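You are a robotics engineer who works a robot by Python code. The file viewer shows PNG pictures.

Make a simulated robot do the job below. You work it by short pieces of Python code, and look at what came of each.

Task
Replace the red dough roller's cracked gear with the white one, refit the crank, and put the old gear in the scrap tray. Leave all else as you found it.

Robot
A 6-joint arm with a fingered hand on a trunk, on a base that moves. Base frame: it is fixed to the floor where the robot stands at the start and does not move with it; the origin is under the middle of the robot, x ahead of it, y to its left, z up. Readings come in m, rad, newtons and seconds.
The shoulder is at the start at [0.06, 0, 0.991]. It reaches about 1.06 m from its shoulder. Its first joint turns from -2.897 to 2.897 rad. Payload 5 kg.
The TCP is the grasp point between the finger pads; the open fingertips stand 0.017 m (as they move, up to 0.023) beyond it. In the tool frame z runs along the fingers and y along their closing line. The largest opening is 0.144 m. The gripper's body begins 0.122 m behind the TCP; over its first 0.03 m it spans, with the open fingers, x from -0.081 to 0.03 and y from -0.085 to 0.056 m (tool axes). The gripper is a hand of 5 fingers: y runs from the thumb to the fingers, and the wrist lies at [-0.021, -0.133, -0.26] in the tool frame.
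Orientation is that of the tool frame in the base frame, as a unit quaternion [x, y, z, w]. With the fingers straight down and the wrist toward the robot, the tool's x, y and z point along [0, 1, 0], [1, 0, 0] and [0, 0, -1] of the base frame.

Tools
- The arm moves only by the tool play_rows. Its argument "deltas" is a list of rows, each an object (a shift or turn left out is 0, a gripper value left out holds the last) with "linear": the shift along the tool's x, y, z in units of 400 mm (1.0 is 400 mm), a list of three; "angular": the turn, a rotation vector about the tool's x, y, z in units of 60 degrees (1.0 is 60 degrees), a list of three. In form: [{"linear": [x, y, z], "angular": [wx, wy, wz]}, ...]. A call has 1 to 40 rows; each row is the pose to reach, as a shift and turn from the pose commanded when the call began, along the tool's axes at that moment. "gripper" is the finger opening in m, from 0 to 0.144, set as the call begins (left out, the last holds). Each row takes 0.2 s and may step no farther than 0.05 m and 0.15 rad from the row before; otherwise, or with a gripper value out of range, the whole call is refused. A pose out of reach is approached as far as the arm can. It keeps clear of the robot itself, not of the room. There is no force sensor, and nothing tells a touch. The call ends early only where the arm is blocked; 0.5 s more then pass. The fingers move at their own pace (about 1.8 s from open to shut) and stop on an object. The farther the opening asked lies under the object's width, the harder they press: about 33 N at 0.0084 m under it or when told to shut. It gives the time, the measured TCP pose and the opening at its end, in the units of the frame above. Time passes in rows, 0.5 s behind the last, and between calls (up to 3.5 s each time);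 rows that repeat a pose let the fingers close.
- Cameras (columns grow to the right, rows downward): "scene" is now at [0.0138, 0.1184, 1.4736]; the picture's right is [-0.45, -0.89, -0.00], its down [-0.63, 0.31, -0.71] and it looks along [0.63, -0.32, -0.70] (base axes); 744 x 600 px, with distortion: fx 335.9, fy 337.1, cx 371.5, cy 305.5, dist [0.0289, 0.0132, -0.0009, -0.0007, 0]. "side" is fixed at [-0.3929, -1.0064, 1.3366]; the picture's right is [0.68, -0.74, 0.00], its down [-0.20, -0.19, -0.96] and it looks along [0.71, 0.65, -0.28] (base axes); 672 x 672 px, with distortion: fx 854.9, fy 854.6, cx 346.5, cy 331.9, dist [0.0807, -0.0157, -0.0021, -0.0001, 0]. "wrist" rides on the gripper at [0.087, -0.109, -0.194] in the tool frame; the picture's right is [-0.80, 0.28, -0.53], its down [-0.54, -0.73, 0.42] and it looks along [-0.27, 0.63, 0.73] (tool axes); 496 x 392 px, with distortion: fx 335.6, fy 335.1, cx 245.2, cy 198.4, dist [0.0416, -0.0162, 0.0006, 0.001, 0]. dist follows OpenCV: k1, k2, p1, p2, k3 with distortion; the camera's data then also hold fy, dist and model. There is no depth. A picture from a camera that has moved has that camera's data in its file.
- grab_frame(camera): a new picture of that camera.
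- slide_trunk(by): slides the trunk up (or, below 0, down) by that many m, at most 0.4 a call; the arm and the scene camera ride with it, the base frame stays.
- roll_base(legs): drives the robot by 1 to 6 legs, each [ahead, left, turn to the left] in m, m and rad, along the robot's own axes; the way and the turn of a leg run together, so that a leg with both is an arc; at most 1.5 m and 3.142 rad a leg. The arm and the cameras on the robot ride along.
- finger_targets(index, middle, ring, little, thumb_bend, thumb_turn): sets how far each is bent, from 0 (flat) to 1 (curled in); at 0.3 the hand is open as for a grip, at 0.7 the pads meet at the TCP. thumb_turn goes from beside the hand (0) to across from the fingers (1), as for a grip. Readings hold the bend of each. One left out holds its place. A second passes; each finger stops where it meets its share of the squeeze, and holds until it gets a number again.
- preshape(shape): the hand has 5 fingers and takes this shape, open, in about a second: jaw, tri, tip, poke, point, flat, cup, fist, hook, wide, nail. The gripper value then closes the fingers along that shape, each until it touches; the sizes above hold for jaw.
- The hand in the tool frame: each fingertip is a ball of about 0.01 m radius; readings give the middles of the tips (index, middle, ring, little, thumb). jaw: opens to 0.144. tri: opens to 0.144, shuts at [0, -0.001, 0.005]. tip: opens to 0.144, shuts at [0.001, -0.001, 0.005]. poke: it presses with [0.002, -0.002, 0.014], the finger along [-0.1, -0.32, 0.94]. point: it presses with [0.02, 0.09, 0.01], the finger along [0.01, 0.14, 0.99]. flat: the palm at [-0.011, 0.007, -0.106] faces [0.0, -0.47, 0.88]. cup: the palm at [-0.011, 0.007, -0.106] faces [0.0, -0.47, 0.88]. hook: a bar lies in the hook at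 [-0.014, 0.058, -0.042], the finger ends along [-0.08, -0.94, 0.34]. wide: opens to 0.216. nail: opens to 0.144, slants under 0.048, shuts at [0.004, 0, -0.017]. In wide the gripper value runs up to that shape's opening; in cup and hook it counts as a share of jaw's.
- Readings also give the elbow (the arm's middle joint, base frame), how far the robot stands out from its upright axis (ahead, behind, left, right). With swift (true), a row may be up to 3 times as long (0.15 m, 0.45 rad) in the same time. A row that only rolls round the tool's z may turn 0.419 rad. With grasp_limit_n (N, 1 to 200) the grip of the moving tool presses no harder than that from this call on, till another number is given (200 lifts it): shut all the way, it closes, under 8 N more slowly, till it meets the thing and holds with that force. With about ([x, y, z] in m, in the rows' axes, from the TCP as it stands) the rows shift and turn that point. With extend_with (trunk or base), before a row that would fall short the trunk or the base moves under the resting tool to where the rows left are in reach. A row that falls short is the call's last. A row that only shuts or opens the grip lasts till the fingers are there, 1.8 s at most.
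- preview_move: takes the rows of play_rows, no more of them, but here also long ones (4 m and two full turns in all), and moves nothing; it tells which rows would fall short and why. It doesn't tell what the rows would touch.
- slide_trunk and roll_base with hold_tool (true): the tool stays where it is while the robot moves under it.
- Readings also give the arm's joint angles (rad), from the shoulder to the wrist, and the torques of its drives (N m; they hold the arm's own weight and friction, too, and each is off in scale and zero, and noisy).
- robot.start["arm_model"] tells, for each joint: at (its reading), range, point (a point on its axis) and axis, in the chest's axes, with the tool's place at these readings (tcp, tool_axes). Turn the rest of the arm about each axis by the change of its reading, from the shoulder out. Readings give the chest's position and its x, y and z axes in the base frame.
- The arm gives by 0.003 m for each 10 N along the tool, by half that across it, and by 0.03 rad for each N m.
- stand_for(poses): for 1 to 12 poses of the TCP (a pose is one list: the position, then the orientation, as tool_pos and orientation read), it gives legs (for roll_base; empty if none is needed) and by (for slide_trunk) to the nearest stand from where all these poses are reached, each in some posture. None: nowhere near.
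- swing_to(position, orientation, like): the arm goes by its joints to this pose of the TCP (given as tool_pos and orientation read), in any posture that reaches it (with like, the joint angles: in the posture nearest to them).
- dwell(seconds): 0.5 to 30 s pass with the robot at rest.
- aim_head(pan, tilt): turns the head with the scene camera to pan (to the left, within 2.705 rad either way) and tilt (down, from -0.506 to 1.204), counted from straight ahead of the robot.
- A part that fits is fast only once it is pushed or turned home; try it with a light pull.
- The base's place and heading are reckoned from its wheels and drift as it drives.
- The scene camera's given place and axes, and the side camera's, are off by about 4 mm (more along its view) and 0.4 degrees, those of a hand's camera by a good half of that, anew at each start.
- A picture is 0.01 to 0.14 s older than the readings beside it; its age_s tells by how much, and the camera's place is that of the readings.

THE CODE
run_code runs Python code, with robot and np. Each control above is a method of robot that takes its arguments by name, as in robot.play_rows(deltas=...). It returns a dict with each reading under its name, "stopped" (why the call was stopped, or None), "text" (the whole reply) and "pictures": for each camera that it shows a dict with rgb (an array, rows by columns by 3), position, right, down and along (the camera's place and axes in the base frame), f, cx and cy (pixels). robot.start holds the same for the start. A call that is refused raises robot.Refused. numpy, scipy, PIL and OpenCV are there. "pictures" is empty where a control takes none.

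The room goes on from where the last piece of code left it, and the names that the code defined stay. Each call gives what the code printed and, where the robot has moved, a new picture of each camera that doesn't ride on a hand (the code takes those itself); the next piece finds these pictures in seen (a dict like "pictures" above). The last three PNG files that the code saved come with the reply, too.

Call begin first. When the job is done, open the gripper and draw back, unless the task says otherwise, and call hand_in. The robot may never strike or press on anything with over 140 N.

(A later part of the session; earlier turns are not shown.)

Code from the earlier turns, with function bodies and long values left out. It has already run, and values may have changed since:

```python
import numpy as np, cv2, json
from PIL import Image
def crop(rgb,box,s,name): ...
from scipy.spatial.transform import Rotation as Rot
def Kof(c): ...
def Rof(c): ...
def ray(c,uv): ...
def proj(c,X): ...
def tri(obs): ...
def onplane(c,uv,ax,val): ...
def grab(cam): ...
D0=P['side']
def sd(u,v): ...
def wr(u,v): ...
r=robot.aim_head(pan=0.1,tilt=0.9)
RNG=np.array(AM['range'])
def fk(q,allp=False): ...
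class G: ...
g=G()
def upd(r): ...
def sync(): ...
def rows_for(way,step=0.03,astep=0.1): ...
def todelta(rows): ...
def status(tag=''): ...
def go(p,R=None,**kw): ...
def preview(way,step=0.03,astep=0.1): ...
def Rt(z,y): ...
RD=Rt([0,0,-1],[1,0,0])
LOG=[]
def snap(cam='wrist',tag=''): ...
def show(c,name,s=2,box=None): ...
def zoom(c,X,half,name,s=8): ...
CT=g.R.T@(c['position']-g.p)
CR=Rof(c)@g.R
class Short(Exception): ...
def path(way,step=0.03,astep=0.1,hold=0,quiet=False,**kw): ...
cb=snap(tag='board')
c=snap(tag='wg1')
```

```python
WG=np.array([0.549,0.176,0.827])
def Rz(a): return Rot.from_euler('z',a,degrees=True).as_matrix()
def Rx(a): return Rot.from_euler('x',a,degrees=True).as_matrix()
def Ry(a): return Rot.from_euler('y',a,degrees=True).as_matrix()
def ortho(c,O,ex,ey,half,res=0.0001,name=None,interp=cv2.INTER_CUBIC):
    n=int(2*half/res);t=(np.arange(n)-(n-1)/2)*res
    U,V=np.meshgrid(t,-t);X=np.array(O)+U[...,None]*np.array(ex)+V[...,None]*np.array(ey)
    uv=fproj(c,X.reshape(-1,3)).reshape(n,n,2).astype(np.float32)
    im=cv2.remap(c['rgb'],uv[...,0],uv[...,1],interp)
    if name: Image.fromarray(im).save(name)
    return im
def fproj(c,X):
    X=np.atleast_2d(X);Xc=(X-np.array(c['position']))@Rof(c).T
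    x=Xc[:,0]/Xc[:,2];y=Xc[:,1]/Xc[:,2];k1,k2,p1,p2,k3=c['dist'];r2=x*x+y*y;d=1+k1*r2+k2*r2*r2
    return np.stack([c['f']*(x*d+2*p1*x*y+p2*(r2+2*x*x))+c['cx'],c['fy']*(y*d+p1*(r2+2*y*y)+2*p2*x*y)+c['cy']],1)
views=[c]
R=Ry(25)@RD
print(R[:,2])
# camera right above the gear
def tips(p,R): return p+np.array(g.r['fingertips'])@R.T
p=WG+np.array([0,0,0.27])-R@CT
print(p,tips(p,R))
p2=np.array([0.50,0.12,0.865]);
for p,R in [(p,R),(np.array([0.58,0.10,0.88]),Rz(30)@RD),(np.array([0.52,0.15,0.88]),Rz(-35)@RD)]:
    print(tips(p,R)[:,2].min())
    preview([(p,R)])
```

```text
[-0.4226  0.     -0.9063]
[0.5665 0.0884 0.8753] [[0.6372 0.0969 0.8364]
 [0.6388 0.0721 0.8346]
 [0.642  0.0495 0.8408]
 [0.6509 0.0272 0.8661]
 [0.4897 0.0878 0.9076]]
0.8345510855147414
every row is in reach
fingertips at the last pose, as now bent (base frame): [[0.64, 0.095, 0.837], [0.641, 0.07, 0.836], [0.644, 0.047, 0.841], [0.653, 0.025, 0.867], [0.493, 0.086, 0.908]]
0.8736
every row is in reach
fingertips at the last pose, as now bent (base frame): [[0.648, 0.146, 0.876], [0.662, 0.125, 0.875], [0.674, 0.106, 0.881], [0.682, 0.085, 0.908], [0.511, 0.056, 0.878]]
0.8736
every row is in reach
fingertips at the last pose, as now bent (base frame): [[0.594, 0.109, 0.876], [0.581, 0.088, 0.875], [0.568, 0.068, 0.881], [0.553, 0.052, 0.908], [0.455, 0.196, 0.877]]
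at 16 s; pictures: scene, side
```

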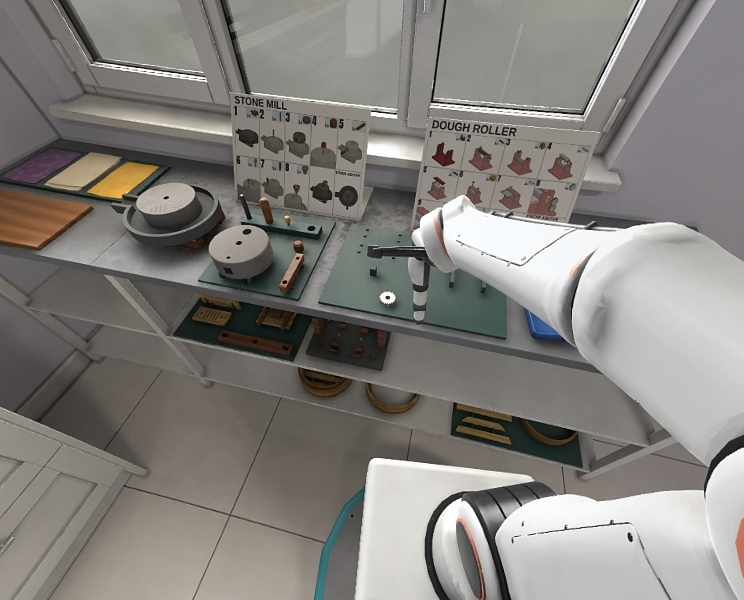

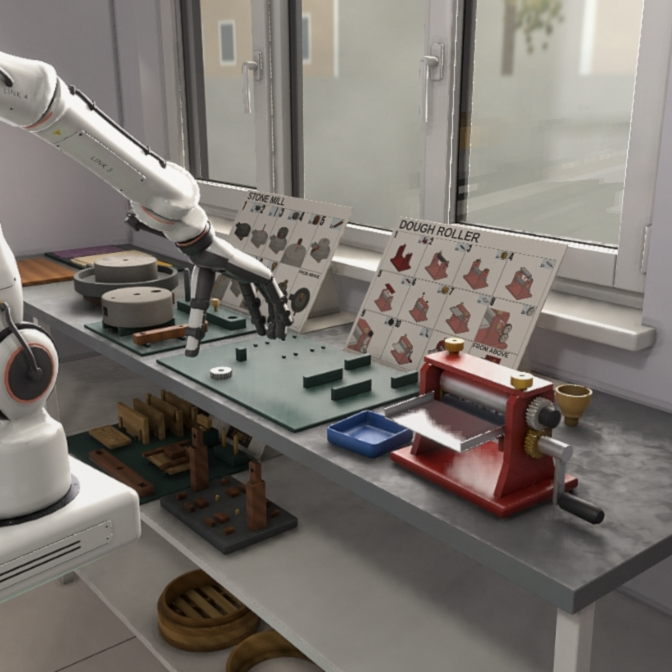

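```python
for p,R in [(np.array([0.5665,0.0884,0.895]),Ry(25)@RD),(np.array([0.58,0.10,0.885]),Rz(30)@RD),(np.array([0.52,0.15,0.88]),Rz(-35)@RD),(np.array([0.50,0.18,0.88]),Rz(-70)@RD),(np.array([0.55,0.175,0.885]),RD)]:
    go(p,R,hold=1); views.append(snap(tag='wg'))
tiles=[ortho(v,WG,[0,-1,0],[1,0,0],0.03,0.00015) for v in views]
Image.fromarray(np.vstack([np.hstack(tiles[:3]),np.hstack(tiles[3:6])])).save('a.png')
show(views[-1],'b.png')
```

```text
t 17.4 p [0.5691 0.0868 0.8953] err mm [ 2.6 -1.6  0.3] rot deg [ 0.16  0.   -0.04] gap 0.1438 stopped None
 t 20.1 p [0.5833 0.098  0.8856] err mm [ 3.3 -2.   0.6] rot deg [-0.21 -0.14 -0.16] gap 0.1438 stopped None
 t 23.7 p [0.5234 0.1492 0.8801] err mm [ 3.4 -0.8  0.1] rot deg [-0.05 -0.15  0.03] gap 0.1438 stopped None
 t 25.5 p [0.503  0.1779 0.8792] err mm [ 3.  -2.1 -0.8] rot deg [-0.32 -0.17  0.28] gap 0.1438 stopped None
 t 28.6 p [0.554  0.1725 0.8848] err mm [ 4.  -2.5 -0.2] rot deg [-0.49 -0.16 -0.  ] gap 0.1438 stopped None
at 29 s; pictures: scene, side, a.png, b.png
```

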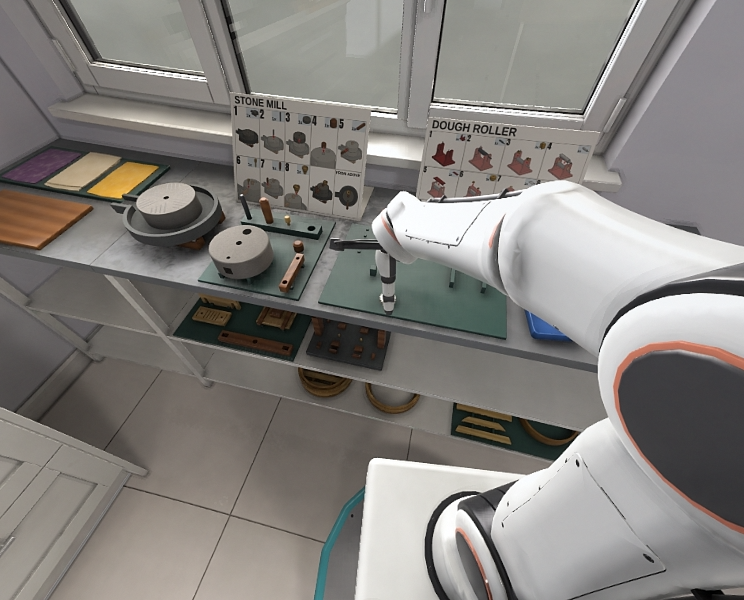

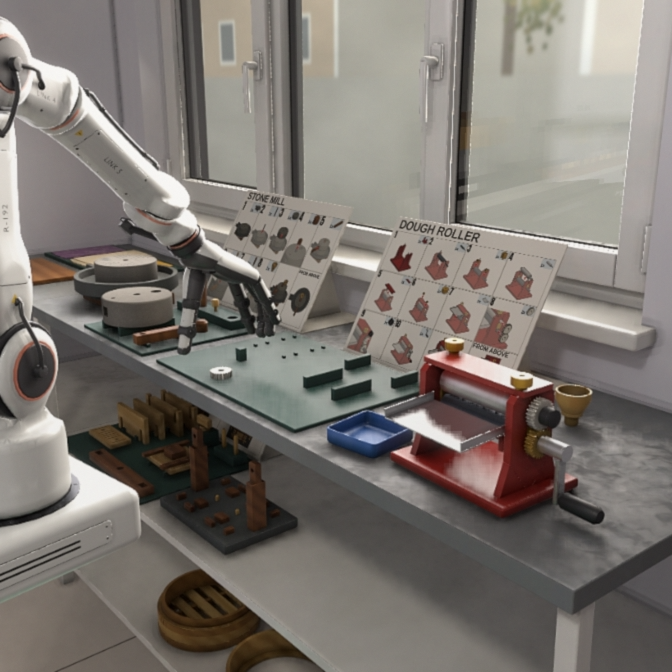

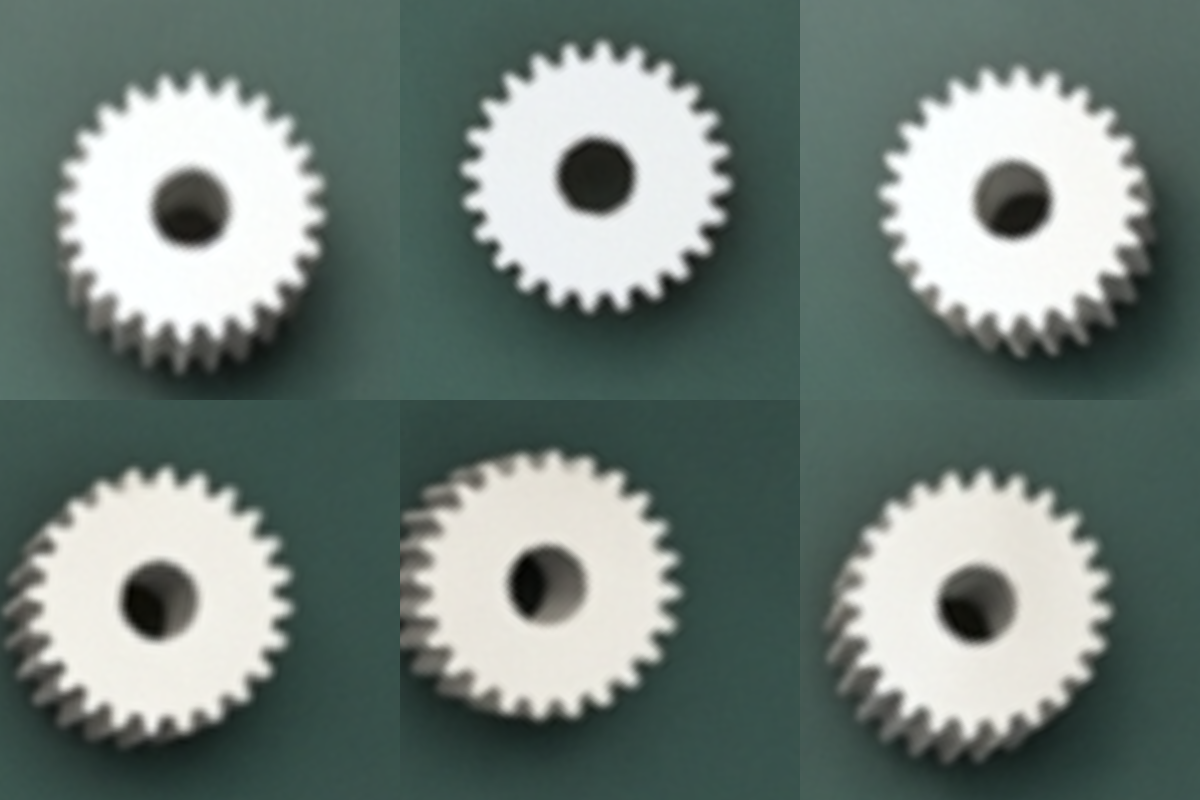

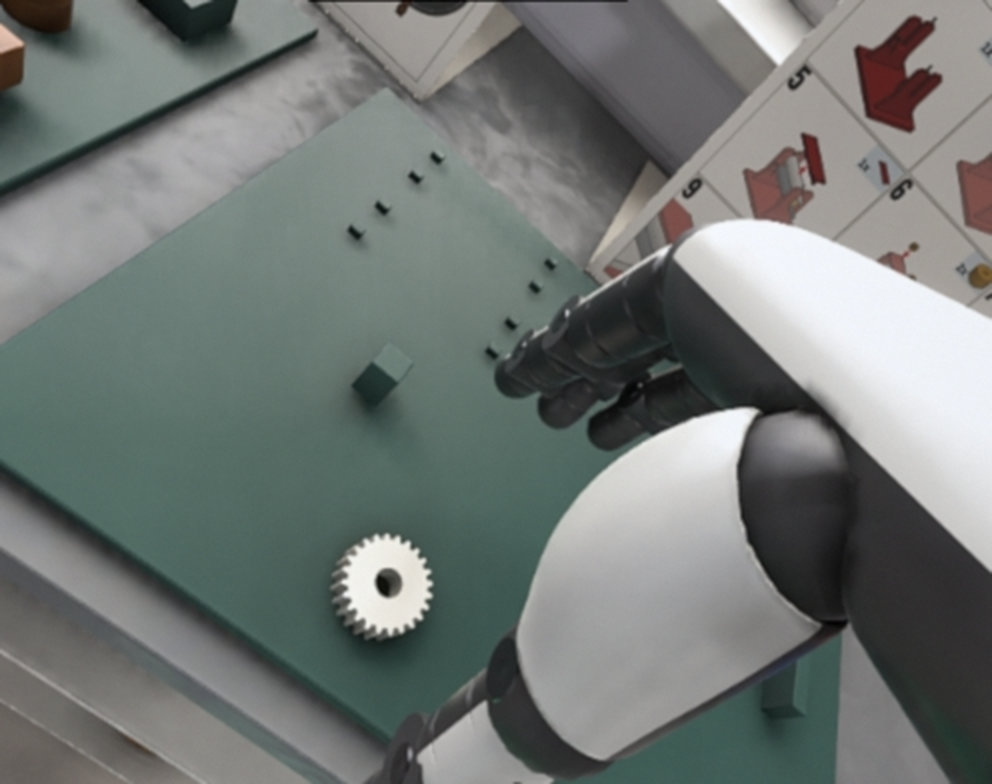

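```python
from scipy.optimize import least_squares
from scipy.sparse import lil_matrix
import pickle
# mask of the hand in the jaw shape
HM=np.full((392,496),255,np.uint8)
cv2.fillPoly(HM,[np.array([[240,185],[335,105],[385,100],[496,150],[496,392],[170,392],[195,350],[250,305],[258,255],[275,225],[260,215]],np.int32)],0); HM[:4]=0
sift=cv2.SIFT_create(contrastThreshold=0.015)
def feats(c,mask=HM):
    im=cv2.resize(cv2.cvtColor(c['rgb'],cv2.COLOR_RGB2GRAY),None,fx=2,fy=2,interpolation=cv2.INTER_CUBIC)
    k,d=sift.detectAndCompute(im,cv2.resize(mask,None,fx=2,fy=2,interpolation=cv2.INTER_NEAREST))
    keep=[i for i,x in enumerate(k) if x.size<14]
    return np.array([[ (k[i].pt[0]-0.25+0.5)/2-0.5,(k[i].pt[1]-0.25+0.5)/2-0.5] for i in keep]),d[keep]
def tracks(vs,thr=5,mask=HM):
    F=[feats(v,mask) for v in vs];par={}
    def find(a):
        while par.setdefault(a,a)!=a: a=par[a]
        return a
    bf=cv2.BFMatcher()
    for i in range(len(vs)):
        for j in range(i+1,len(vs)):
            for m,n in bf.knnMatch(F[i][1],F[j][1],k=2):
                if m.distance<0.72*n.distance:
                    a,b=F[i][0][m.queryIdx],F[j][0][m.trainIdx]
                    try: X,e=tri([(vs[i],a),(vs[j],b)])
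                    except Exception: continue
                    dd=(X-vs[i]['position'])@vs[i]['along']
                    if np.abs(e).max()<thr and 0.12<dd<1.5: par[find((i,tuple(np.round(a,2))))]=find((j,tuple(np.round(b,2))))
    T={}
    for a in list(par): T.setdefault(find(a),[]).append(a)
    out=[]
    for t in T.values():
        if len(set(i for i,_ in t))==len(t) and len(t)>=2:
            X,e=tri([(vs[i],uv) for i,uv in t])
            if np.abs(e).max()<thr: out.append((X,t))
    return out
VS=[LOG[0],cb]+views
TR=tracks(VS); print(len(TR),np.bincount([len(t) for _,t in TR]))
print([ (np.round(v['tR'].T@(v['position']-v['tp']),4)) for v in VS])
```

```text
366 [  0   0 261  88  17]
[array([ 0.0876, -0.1096, -0.1935]), array([ 0.087 , -0.1078, -0.1929]), array([ 0.0862, -0.1077, -0.1932]), array([ 0.0864, -0.1081, -0.1936]), array([ 0.0863, -0.1087, -0.1925]), array([ 0.0864, -0.1089, -0.1919]), array([ 0.0859, -0.1089, -0.194 ]), array([ 0.0871, -0.11  , -0.1936])]
at 29 s; pictures: none, as the robot has not moved
```

```python
def corr(c,he,d=None):
    c2=dict(c);R=Rof(c);pos=np.array(c['position'],float)+R.T@he[:3];R=Rot.from_rotvec(he[3:]).as_matrix()@R
    if d is not None: pos=pos+d[:3];R=Rot.from_rotvec(d[3:]).as_matrix()@R
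    c2['position']=pos;c2['right'],c2['down'],c2['along']=R;return c2
def BA(VS,TR,sp=0.0003,sr=0.001,he0=np.zeros(6),hes=(0.003,0.005),spx=0.3):
    nv=len(VS);obs=[(i,k,uv) for k,(_,t) in enumerate(TR) for i,uv in t]
    oi=np.array([o[0] for o in obs]);ok=np.array([o[1] for o in obs]);ouv=np.array([o[2] for o in obs])
    x0=np.concatenate([he0,np.zeros(6*nv),np.concatenate([X for X,_ in TR])])
    def f(x):
        he=x[:6];D=x[6:6+6*nv].reshape(nv,6);X=x[6+6*nv:].reshape(-1,3);res=np.zeros((len(obs),2))
        for i in range(nv):
            m=oi==i
            if m.any(): res[m]=fproj(corr(VS[i],he,D[i]),X[ok[m]])-ouv[m]
        n=np.linalg.norm(res,axis=1,keepdims=True)/spx+1e-9
        res=res/spx*np.sqrt(np.log1p(n*n/2)*2)/n
        return np.concatenate([res.ravel(),(D/np.array([sp]*3+[sr]*3)).ravel(),(he-he0)/np.array([hes[0]]*3+[hes[1]]*3)])
    S=lil_matrix((2*len(obs)+6*nv+6,len(x0)),dtype=int)
    for n,(i,k,_) in enumerate(obs):
        S[2*n:2*n+2,:6]=1;S[2*n:2*n+2,6+6*i:12+6*i]=1;S[2*n:2*n+2,6+6*nv+3*k:9+6*nv+3*k]=1
    for n in range(6*nv): S[2*len(obs)+n,6+n]=1
    for n in range(6): S[2*len(obs)+6*nv+n,n]=1
    from scipy.optimize._numdiff import approx_derivative,group_columns
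    import scipy.sparse as sp_, scipy.sparse.linalg as spl
    S=S.tocsr();grp=group_columns(S);x=x0.copy();lam=1e-4;r=f(x)
    for it in range(40):
        J=approx_derivative(f,x,method='2-point',abs_step=1e-7,sparsity=(S,grp)).tocsc();H=(J.T@J).tocsc();gr=J.T@r
        while True:
            dx=-spl.spsolve(H+lam*sp_.diags(H.diagonal()),gr);r2=f(x+dx)
            if r2@r2<r@r or lam>1e3: break
            lam*=10
        imp=r@r-r2@r2
        if imp>0: x=x+dx;r=r2;lam=max(lam/10,1e-9)
        if imp<1e-3: break
    he=x[:6];D=x[6:6+6*nv].reshape(nv,6)
    e=np.zeros(len(x));cov=[spl.spsolve(H,np.eye(len(x),1,-k).ravel())[k] for k in range(6)]
    print('it',it,'cost',r@r,'n',len(r),'med px',np.median(np.abs(r[:2*len(obs)]))*spx)
    print('he mm',he[:3]*1000,'deg',np.degrees(he[3:]),'sd',np.sqrt(cov[:3])*1000,np.degrees(np.sqrt(cov[3:])))
    print('D rms mm',D[:,:3].std(0)*1000,'deg',np.degrees(D[:,3:].std(0)))
    return he,D,x[6+6*nv:].reshape(-1,3)
he,D,X=BA(VS,TR,0.0005,0.002)
print(np.hstack([D[:,:3]*1000,np.degrees(D[:,3:])]))
```

```text
it 39 cost 816.6405839855852 n 1762 med px 0.05855985418843114
he mm [-0.0314 -2.3512 -1.6708] deg [-0.1988  0.0983  0.1956] sd [1.0211 0.9786 1.5448] [0.1398 0.1012 0.1197]
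D rms mm [0.1218 0.1539 0.2951] deg [0.0741 0.0606 0.0463]
[[-0.0553 -0.0119  0.0292 -0.0249 -0.0406  0.0337]
 [-0.1833  0.0388 -0.2341 -0.0315  0.0383  0.0844]
 [-0.1426 -0.261   0.5794  0.059   0.033  -0.0333]
 [ 0.0191  0.1641 -0.5354  0.1331  0.0463 -0.0645]
 [ 0.0157  0.0593  0.0566 -0.1213 -0.1165  0.0431]
 [ 0.0056 -0.1881 -0.0304 -0.0344 -0.0556 -0.0109]
 [ 0.1942  0.2312  0.026  -0.0572  0.0455  0.0174]
 [ 0.1527 -0.0228  0.1176  0.0452  0.0653 -0.0386]]
at 29 s; pictures: none, as the robot has not moved
```

```python
HE=he.copy(); BA1=(VS,TR)
sync()
path([([0.54,0.15,1.08],RD),([0.52,-0.1,1.1],RD),([0.48,-0.25,1.12],RD)])
r=upd(robot.roll_base(legs=[[-0.05,-0.42,-0.155]])); sync(); print(r['text'])
r=upd(robot.aim_head(pan=0.0,tilt=0.9))
c=snap(); show(c,'a.png')
```

```text
t 34.2 p [ 0.4785 -0.2518  1.1167] err mm [-1.5 -1.8 -3.3] rot deg [0.41 0.24 0.  ] gap 0.1438 stopped None
clock: 36.9
tool_pos: [0.3572, -0.7313, 1.1175]
orientation: [0.758, 0.652, 0.002, -0.004]
finger_gap: 0.1438
shape: jaw
bend: [0.3, 0.3, 0.3, 0.3, 0.3, 0.97]
fingertips: [[0.0085, 0.0805, 0.0054], [-0.0163, 0.0827, 0.0064], [-0.0389, 0.083, -0.0006], [-0.0612, 0.0804, -0.0273], [-0.0006, -0.0833, 0.0032]]
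joint angles: [0.764, -0.152, 0.0, 1.74, 0.119, 1.312, -1.25]
joint torques: [-1.34, -16.89, -0.16, -17.49, 1.91, -0.92, 0.18]
elbow: [-0.0292, -0.4092, 1.3482]
trunk travel left (down, up): [-0.4, 0.19]
robot x, y, heading: [-0.084, -0.412, -0.151]
stands out: [0.587, 0.319, 0.319, 0.34]
chest position: [-0.0791, -0.412, 0.9903]
chest axes: [[0.9887, -0.15, -0.0004], [0.15, 0.9887, -0.0001], [0.0004, 0.0001, 1.0]]
head pan, tilt: [0.101, 0.901]
at 38 s; pictures: scene, side, a.png
```

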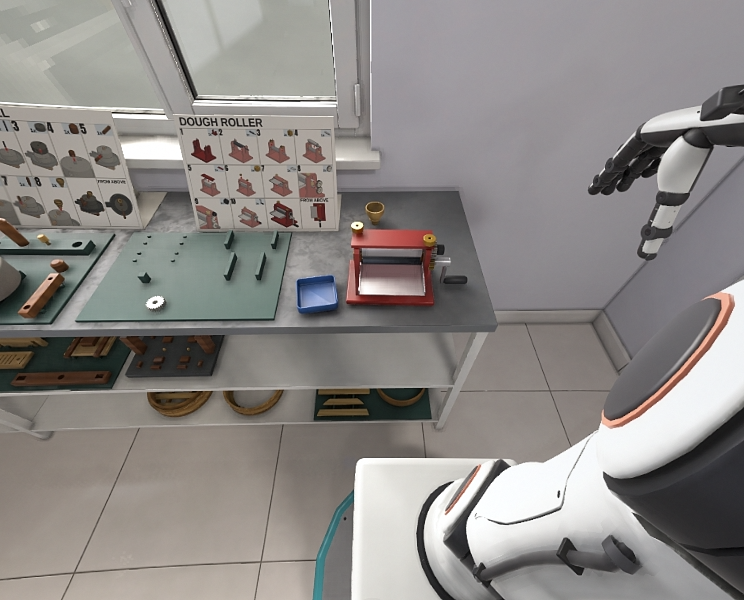

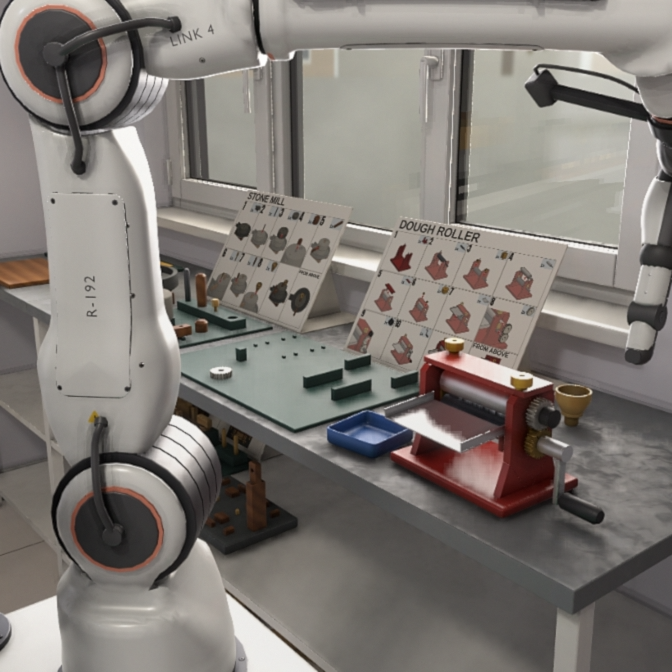

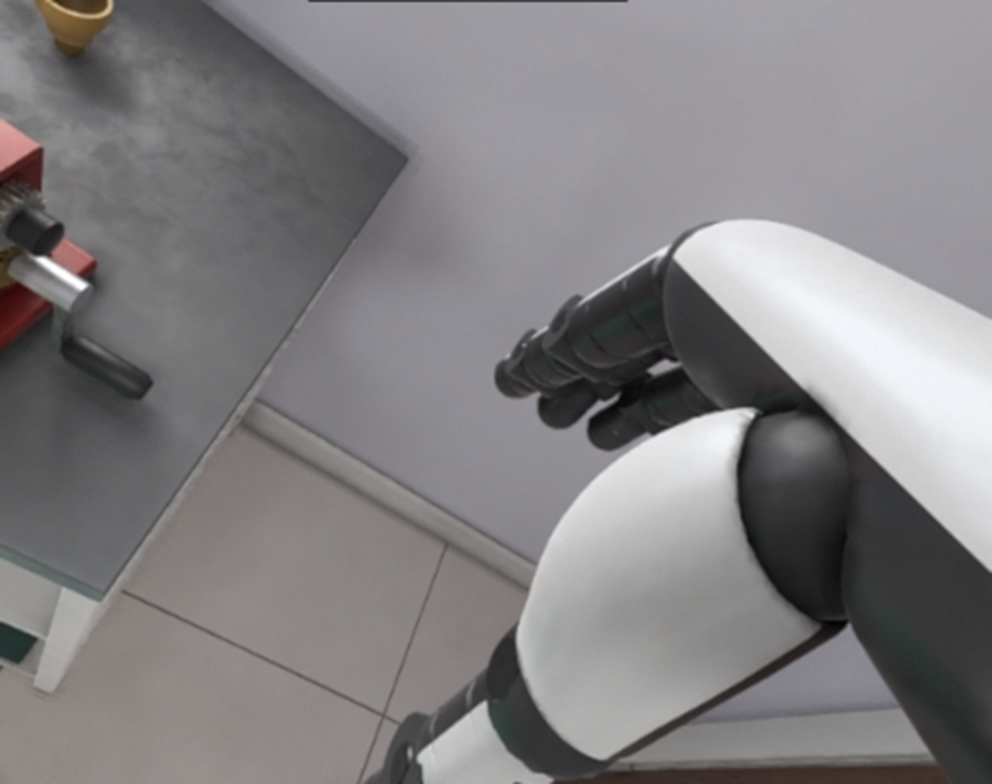

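```python
def chest():
    A=np.array(g.r['chest axes']).T;u,_,vt=np.linalg.svd(A);return np.array(g.r['chest position']),u@vt
def ik(p,R,qs=None,ch=None):
    cp,cR=ch or chest();pl=cR.T@(np.array(p)-cp);Rl=cR.T@R;q=(g.q if qs is None else qs).copy();idx=[0,1,3,4,5,6]
    def err(q):
        a,B=fk(q);return np.concatenate([pl-a,0.3*Rot.from_matrix(Rl@B.T).as_rotvec()])
    for it in range(60):
        e=err(q)
        if np.linalg.norm(e)<1e-5: break
        J=np.array([(e-err(q+1e-5*np.eye(7)[i]))/1e-5 for i in idx]).T
        dq=np.linalg.solve(J.T@J+1e-5*np.eye(6),J.T@e);dq*=min(1,0.25/np.abs(dq).max());q[idx]+=dq
    pts=fk(q,True)[2]@cR.T+cp
    return q,np.linalg.norm(err(q)),pts
def ikpath(way,qs=None,ch=None):
    q=g.q.copy() if qs is None else qs;
    p0,R0=g.pc,g.Rc
    for p,R in way:
        sv=(g.pc,g.Rc);g.pc,g.Rc=p0,R0;rows=rows_for([(p,R)],0.05,0.2);g.pc,g.Rc=sv;m6=9
        for pp,RR in rows: q,e,pts=ik(pp,RR,q,ch);m6=min(m6,abs(q[5]))
        lim=((q<RNG[:,0]-1e-6)|(q>RNG[:,1]+1e-6)).any()
        print(np.round(p,3),'q',np.round(q,2),'e %.4f'%e,'LIM' if lim else '','min|q6| %.2f'%m6,'elbow',np.round(pts[3],2),'wrist',np.round(pts[5],2));p0,R0=p,R
    return q
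ang=np.radians(-8.9);EX=np.array([np.cos(ang),np.sin(ang),0]);EY=np.array([-np.sin(ang),np.cos(ang),0]);EZ=np.array([0,0,1.])
c1=corr(c,HE)
print('hub end',tri([(c1,wr(81,297)),(D0,sd(789,573))]))
print('cap end',tri([(c1,wr(48,238)),(D0,sd(737,437))]))
print('handle end',tri([(c1,wr(143,388)),(D0,sd(917,828))]))
print('bench corner',onplane(c1,wr(101,588),2,0.81),onplane(c1,wr(408,157),2,0.81))
RH=Rt(EY,EX);RDm=Rt(-EZ,EX)
print(ik(g.p,g.R)[0],g.q)
ikpath([([0.48,-0.70,1.0],Rt(EY-EZ,EX)),([0.50,-0.68,0.92],RH),([0.52,-0.51,0.895],RH),([0.50,-0.68,0.92],RH),([0.5,-0.6,1.1],RDm),([0.52,-0.22,1.05],RDm),([0.55,0.176,0.95],Rz(45)@RD),([0.55,0.176,0.82],Rz(45)@RD)])
```

```text
hub end (array([ 0.517 , -0.5395,  0.8941]), [[2.5, 0.0], [-2.2, 0.0]])
cap end (array([ 0.5204, -0.5171,  0.9324]), [[2.6, 0.2], [-2.1, -0.0]])
handle end (array([ 0.5097, -0.5905,  0.828 ]), [[2.4, -0.2], [-2.6, 0.1]])
bench corner [ 0.3764 -0.6255  0.81  ] [ 0.9171 -0.7016  0.81  ]
[ 0.7625 -0.1497  0.      1.7379  0.1167  1.3114 -1.2468] [ 0.763 -0.152  0.     1.74   0.119  1.311 -1.25 ]
[ 0.48 -0.7   1.  ] q [ 0.78  0.41  0.    1.58  0.56  1.56 -1.33] e 0.0000  min|q6| 1.37 elbow [ 0.08 -0.56  1.3 ] wrist [ 0.32 -0.88  1.17]
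[ 0.5  -0.68  0.92] q [ 0.81  0.91  0.    1.51  0.76  2.06 -1.54] e 0.0000  min|q6| 1.68 elbow [ 0.15 -0.67  1.18] wrist [ 0.33 -0.92  0.9 ]
[ 0.52  -0.51   0.895] q [ 0.57  0.75  0.    1.92  1.05  1.86 -1.69] e 0.0000  min|q6| 1.86 elbow [ 0.18 -0.6   1.22] wrist [ 0.35 -0.75  0.87]
[ 0.5  -0.68  0.92] q [ 0.81  0.91  0.    1.51  0.76  2.06 -1.54] e 0.0000  min|q6| 1.91 elbow [ 0.15 -0.67  1.18] wrist [ 0.33 -0.92  0.9 ]
[ 0.5 -0.6  1.1] q [ 0.29 -0.07  0.    1.71 -0.06  1.05 -0.64] e 0.0000  min|q6| 1.05 elbow [-0.01 -0.43  1.35] wrist [ 0.36 -0.6   1.36]
[ 0.52 -0.22  1.05] q [-0.61  0.    0.    1.74 -0.74  1.05  0.53] e 0.0000  min|q6| 0.95 elbow [ 0.02 -0.4   1.34] wrist [ 0.39 -0.22  1.31]
[0.55  0.176 0.95 ] q [-0.93  0.79  0.    0.87 -0.25  0.97 -0.26] e 0.0000  min|q6| 0.85 elbow [ 0.18 -0.22  1.21] wrist [0.47 0.07 1.21]
[0.55  0.176 0.82 ] q [-0.93  0.86  0.    1.07 -0.16  0.65 -0.17] e 0.0000  min|q6| 0.65 elbow [ 0.19 -0.21  1.19] wrist [0.47 0.07 1.08]
at 38 s; pictures: none, as the robot has not moved
```

```python
SH=np.array([0.523,-0.497,0.894])  # rough: lower gear centre
def M(a,b,c): return SH+a*EX+b*EY+c*EZ
def toM(X): X=np.array(X)-SH; return np.stack([X@EX,X@EY,X@EZ],-1)
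def boxpts(lo,hi,n=8):
    return np.array(np.meshgrid(*[np.linspace(lo[i],hi[i],n) for i in range(3)])).reshape(3,-1).T
HB=np.vstack([boxpts([-0.082,-0.094,-0.184],[0.034,0.103,0.016],12),boxpts([0.06,-0.135,-0.22],[0.115,-0.085,-0.17],4),boxpts([-0.08,-0.19,-0.32],[0.04,-0.07,-0.2],4)])
OB={'bench':([-0.13,-0.15,-0.13],[0.43,1.5,-0.084]),'mach':([-0.11,0.0,-0.09],[0.08,0.23,0.095]),'hub':([-0.022,-0.047,-0.075],[0.022,0.0,0.062]),'handle':([-0.012,-0.1,-0.08],[0.012,0,-0.055])}
def clear(p,R):
    Pm=toM(p+HB@R.T);return {k:round(float(np.linalg.norm(np.maximum(0,np.maximum(np.array(lo)-Pm,Pm-np.array(hi))),axis=1).min()),3) for k,(lo,hi) in OB.items()}
def campose(p,R):
    c=dict(LOG[0]);c['position']=p+R@CT;c['right'],c['down'],c['along']=CR@R.T;return c
def chk(p,R,T=None):
    T=SH if T is None else T
    c=campose(p,R);print(np.round(p,3),clear(p,R),'uv',np.round(fproj(c,T)[0]),'cam rel',np.round(toM(c['position']),3))
def look(R,ot,T=None): return ((SH if T is None else T)-R@np.array(ot),R)
RM=np.array([EX,EY,EZ]).T
def RMr(yaw,tilt,roll=0):  # from straight down: tilt about the closing line toward the machine, then yaw
    return RM@Rz(yaw)@Rx(tilt)@Ry(roll)@RM.T@RDm
PV=[look(RMr(0,0),[0.11,0.0,0.04]),look(RMr(0,35),[0.08,0.0,0.11]),look(RMr(50,0,-20),[0.07,0.1,0.10]),look(RMr(80,0,-40),[0.05,0.08,0.12]),look(RMr(25,60),[0.03,0.02,0.14]),look(RMr(-20,0,-30),[0.13,0.0,0.04])]
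for p,R in PV: chk(p,R)
ikpath(PV)
```

```text
[ 0.506 -0.606  0.934] {'bench': 0.108, 'mach': 0.076, 'hub': 0.029, 'handle': 0.079} uv [ 82. 209.] cam rel [-0.11  -0.022  0.234]
[ 0.503 -0.624  0.938] {'bench': 0.077, 'mach': 0.092, 'hub': 0.045, 'handle': 0.082} uv [100. 260.] cam rel [-0.11  -0.168  0.253]
[ 0.472 -0.634  0.954] {'bench': 0.103, 'mach': 0.043, 'hub': 0.015, 'handle': 0.107} uv [164. 181.] cam rel [-0.205 -0.216  0.204]
[ 0.525 -0.644  0.935] {'bench': 0.072, 'mach': 0.051, 'hub': 0.027, 'handle': 0.083} uv [165. 213.] cam rel [-0.097 -0.335  0.118]
[ 0.542 -0.633  0.938] {'bench': 0.049, 'mach': 0.072, 'hub': 0.054, 'handle': 0.069} uv [149. 276.] cam rel [-0.008 -0.29   0.217]
[ 0.443 -0.601  0.929] {'bench': 0.058, 'mach': 0.058, 'hub': 0.045, 'handle': 0.082} uv [ 55. 193.] cam rel [-0.213  0.033  0.147]
[ 0.506 -0.606  0.934] q [ 0.29  0.03  0.    2.01  0.21  0.59 -0.7 ] e 0.0000  min|q6| 0.59 elbow [ 0.02 -0.44  1.34] wrist [ 0.37 -0.61  1.19]
[ 0.503 -0.624  0.938] q [ 0.61  0.28  0.    1.85  0.71  1.17 -1.3 ] e 0.0000  min|q6| 0.72 elbow [ 0.08 -0.51  1.32] wrist [ 0.35 -0.77  1.14]
[ 0.472 -0.634  0.954] q [ 0.67  0.26  0.    1.83  0.63  1.51 -2.44] e 0.0000  min|q6| 1.22 elbow [ 0.07 -0.52  1.32] wrist [ 0.32 -0.79  1.15]
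[ 0.525 -0.644  0.935] q [ 0.64  0.86  0.    1.16  0.25  2.38 -3.04] e 0.0000 LIM min|q6| 1.71 elbow [ 0.19 -0.63  1.19] wrist [ 0.46 -0.91  1.05]
[ 0.542 -0.633  0.938] q [ 0.61  0.89  0.    1.1   0.36  2.06 -1.55] e 0.0000  min|q6| 2.06 elbow [ 0.2  -0.63  1.18] wrist [ 0.48 -0.9   1.05]
[ 0.443 -0.601  0.929] q [ 0.18 -0.33  0.    2.65  3.49  0.44 -3.61] e 0.0000 LIM min|q6| 0.28 elbow [-0.09 -0.4   1.34] wrist [ 0.22 -0.5   1.09]
at 38 s; pictures: none, as the robot has not moved
```

```python
def goto(p,R,**kw):
    sync(); return go(p,R,**kw)
MV=[]
goto(PV[0][0]+[0,-0.02,0.12],PV[0][1])
for p,R in [PV[0],PV[1],(PV[2][0]+[0,-0.01,0.01],PV[2][1]),PV[4]]:
    goto(p,R,hold=1); MV.append(snap(tag='m'))
def tile(cs,X,half,s,name,ncol=2):
    ts=[]
    for c in cs:
        u,v=fproj(corr(c,HE) if c.get('cam')=='wrist' else c,X)[0];h,w_=c['rgb'].shape[:2]
        x0=int(np.clip(u-half,0,w_-2*half));y0=int(np.clip(v-half,0,h-2*half))
        ts.append(np.array(Image.fromarray(c['rgb'][y0:y0+2*half,x0:x0+2*half]).resize((2*half*s,2*half*s),Image.LANCZOS)));print('tile origin',x0,y0,end='; ')
    while len(ts)%ncol: ts.append(ts[0]*0)
    Image.fromarray(np.vstack([np.hstack(ts[i:i+ncol]) for i in range(0,len(ts),ncol)])).save(name);print()
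tile(MV,M(0,-0.03,-0.005),80,4,'a.png'); show(MV[-1],'b.png')
```

```text
t 39.9 p [ 0.5045 -0.6239  1.0537] err mm [-1.5  1.8 -0.3] rot deg [-0.07  0.09 -0.18] gap 0.1438 stopped None
 t 41.6 p [ 0.5087 -0.6061  0.9353] err mm [ 2.7 -0.4  1.3] rot deg [-0.07  0.09  0.3 ] gap 0.1438 stopped None
 t 44.0 p [ 0.5011 -0.6265  0.9365] err mm [-2.  -2.4 -1.7] rot deg [ 0.07 -0.33 -0.05] gap 0.1438 stopped None
 t 46.7 p [ 0.473  -0.6419  0.9646] err mm [0.6 2.1 0.8] rot deg [0.11 0.02 0.21] gap 0.1438 stopped None
 t 49.5 p [ 0.5411 -0.6341  0.9378] err mm [-0.5 -0.7 -0.2] rot deg [ 0.11  0.37 -0.13] gap 0.1438 stopped None
tile origin 37 158; tile origin 51 190; tile origin 83 128; tile origin 86 212;
at 50 s; pictures: scene, side, a.png, b.png
```

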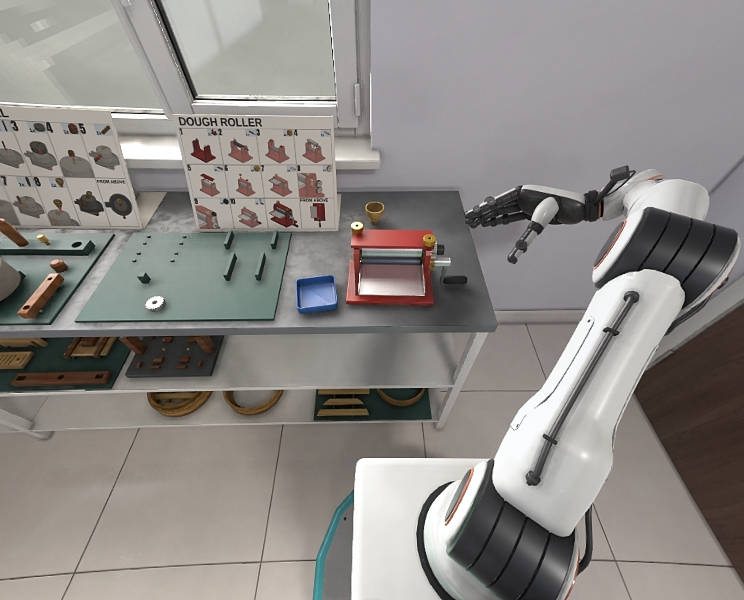

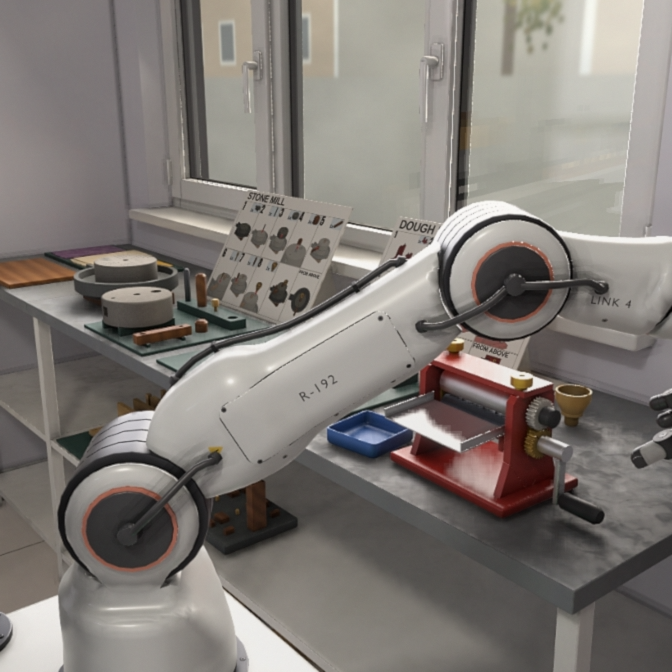

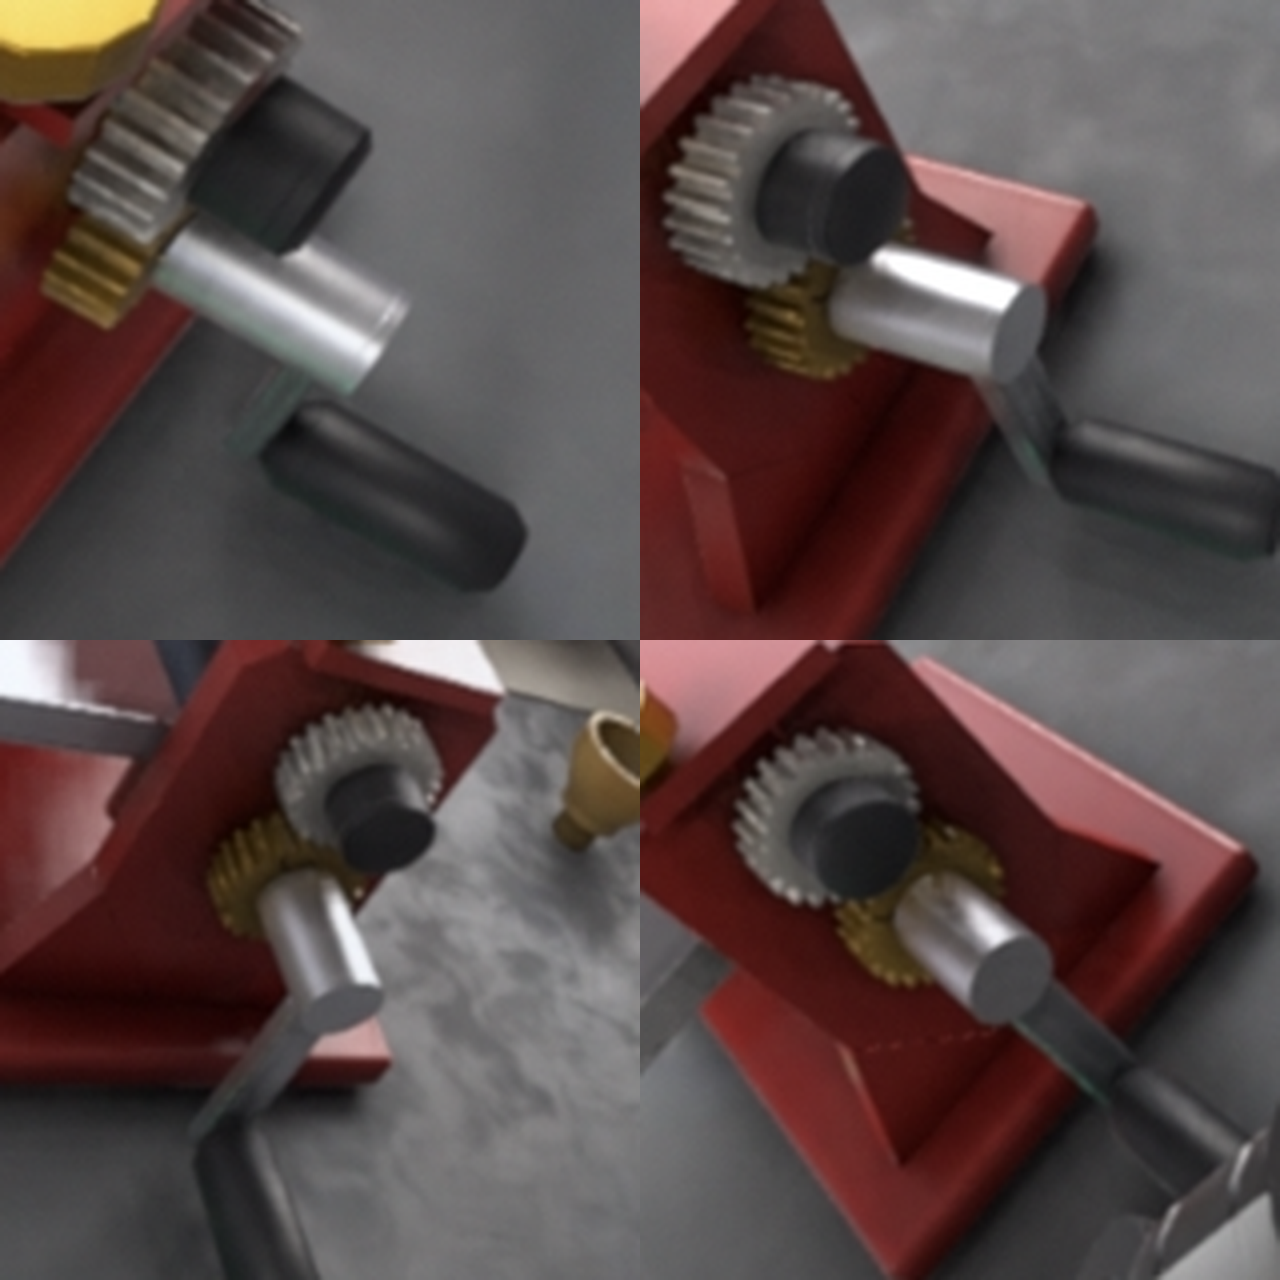

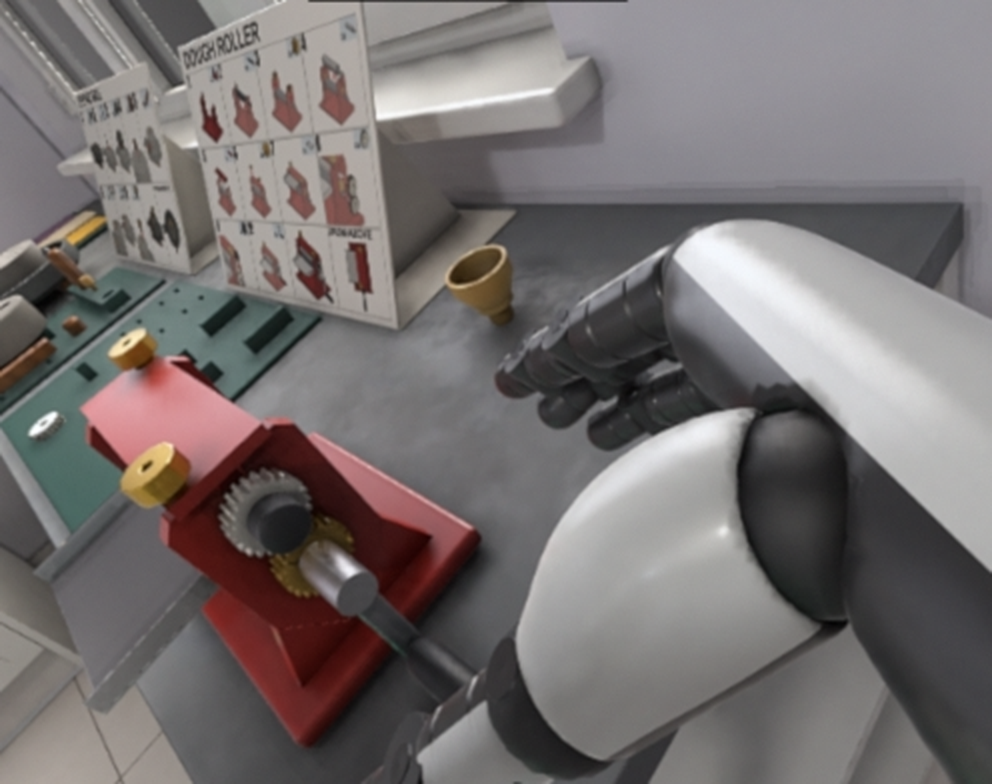

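```python
allw=[c for c in LOG if c['cam']=='wrist']
CT=np.mean([c['tR'].T@(c['position']-c['tp']) for c in allw],0)
CR=Rot.from_matrix([Rof(c)@c['tR'] for c in allw]).mean().as_matrix()
def toolpose(c):
    R=Rof(c).T@CR;return np.array(c['position'])-R@CT,R
print(CT,CR)
for c in allw:
    p,R=toolpose(c);print(np.round((p-c['tp'])*1000,1),np.round((p-c['pc'])*1000,1),np.round(np.degrees(Rot.from_matrix(R@c['tR'].T).as_rotvec()),2),np.round(np.degrees(Rot.from_matrix(R@c['Rc'].T).as_rotvec()),2))
vv=[corr(v,HE) for v in views]
X,e=tri([(vv[0],wr(291,259)),(vv[5],wr(396,362))]);print(X,e)
tile([views[0],views[1],views[3],views[5]],X-[0,0,0.012],30,10,'a.png')
tile(MV,M(0,0,0),35,9,'b.png')
```

```text
[ 0.0864 -0.1089 -0.1929] [[-0.796   0.2838 -0.5346]
 [-0.5429 -0.7253  0.4233]
 [-0.2677  0.6272  0.7314]]
[-0.5  0.6  0.9] [-0.5  0.6  0.9] [-0.13 -0.07 -0.06] [-0.13 -0.07 -0.06]
[0.6 0.7 1.3] [-132.7 -330.5  219.5] [-0.03 -0.03 -0.05] [ 0.05  0.05 -0.05]
[1.4 0.4 0.2] [ 1.9 -2.2  1.3] [-0.04 -0.1  -0.05] [-0.04  0.06 -0.05]
[ 1.3 -0.4  0.4] [ 2.  -1.1  2.1] [-0.06 -0.    0.02] [0.02 0.08 0.02]
[ 0.9 -0.4  0.4] [ 3.5 -2.   0.7] [-0.12  0.1   0.2 ] [0.04 0.1  0.16]
[-0.3  0.3 -0.9] [ 3.  -1.7 -0.3] [ 0.08  0.18 -0.01] [-0.14  0.04 -0.16]
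[ 0.3 -0.  -0.9] [ 3.7 -0.8 -0.8] [-0.02 -0.07  0.01] [-0.06 -0.22  0.03]
[ 0.3 -0.1  0.8] [ 3.3 -2.2  0. ] [ 0.04 -0.2   0.04] [-0.28 -0.37  0.32]
[-0.9  1.   0.5] [ 3.1 -1.5  0.3] [ 0.05 -0.01  0.07] [-0.44 -0.17  0.07]
[-0.5  0.9 -0.6] [-0.6  0.5 -0.7] [0.05 0.01 0.02] [-0.02  0.09  0.02]
[ 0.1 -1.2 -1.8] [ 2.8 -1.6 -0.5] [0.12 0.03 0.05] [0.04 0.12 0.35]
[-0.   0.9 -1.2] [-2.  -1.6 -2.9] [0.05 0.04 0.03] [ 0.12 -0.3  -0.02]
[-1.  -2.1 -0.1] [-0.4  0.   0.8] [ 0.01 -0.02 -0.14] [0.12 0.   0.07]
[-0.1 -0.9 -1.2] [-0.6 -1.6 -1.4] [-0.13 -0.01 -0.01] [-0.03  0.36 -0.14]
[0.6358 0.2238 0.8405] [[0.4, -0.5], [-0.5, 0.5]]
tile origin 111 105; tile origin 88 80; tile origin 69 131; tile origin 161 157; 
tile origin 45 178; tile origin 63 224; tile origin 121 148; tile origin 113 242;
at 50 s; pictures: a.png, b.png
```

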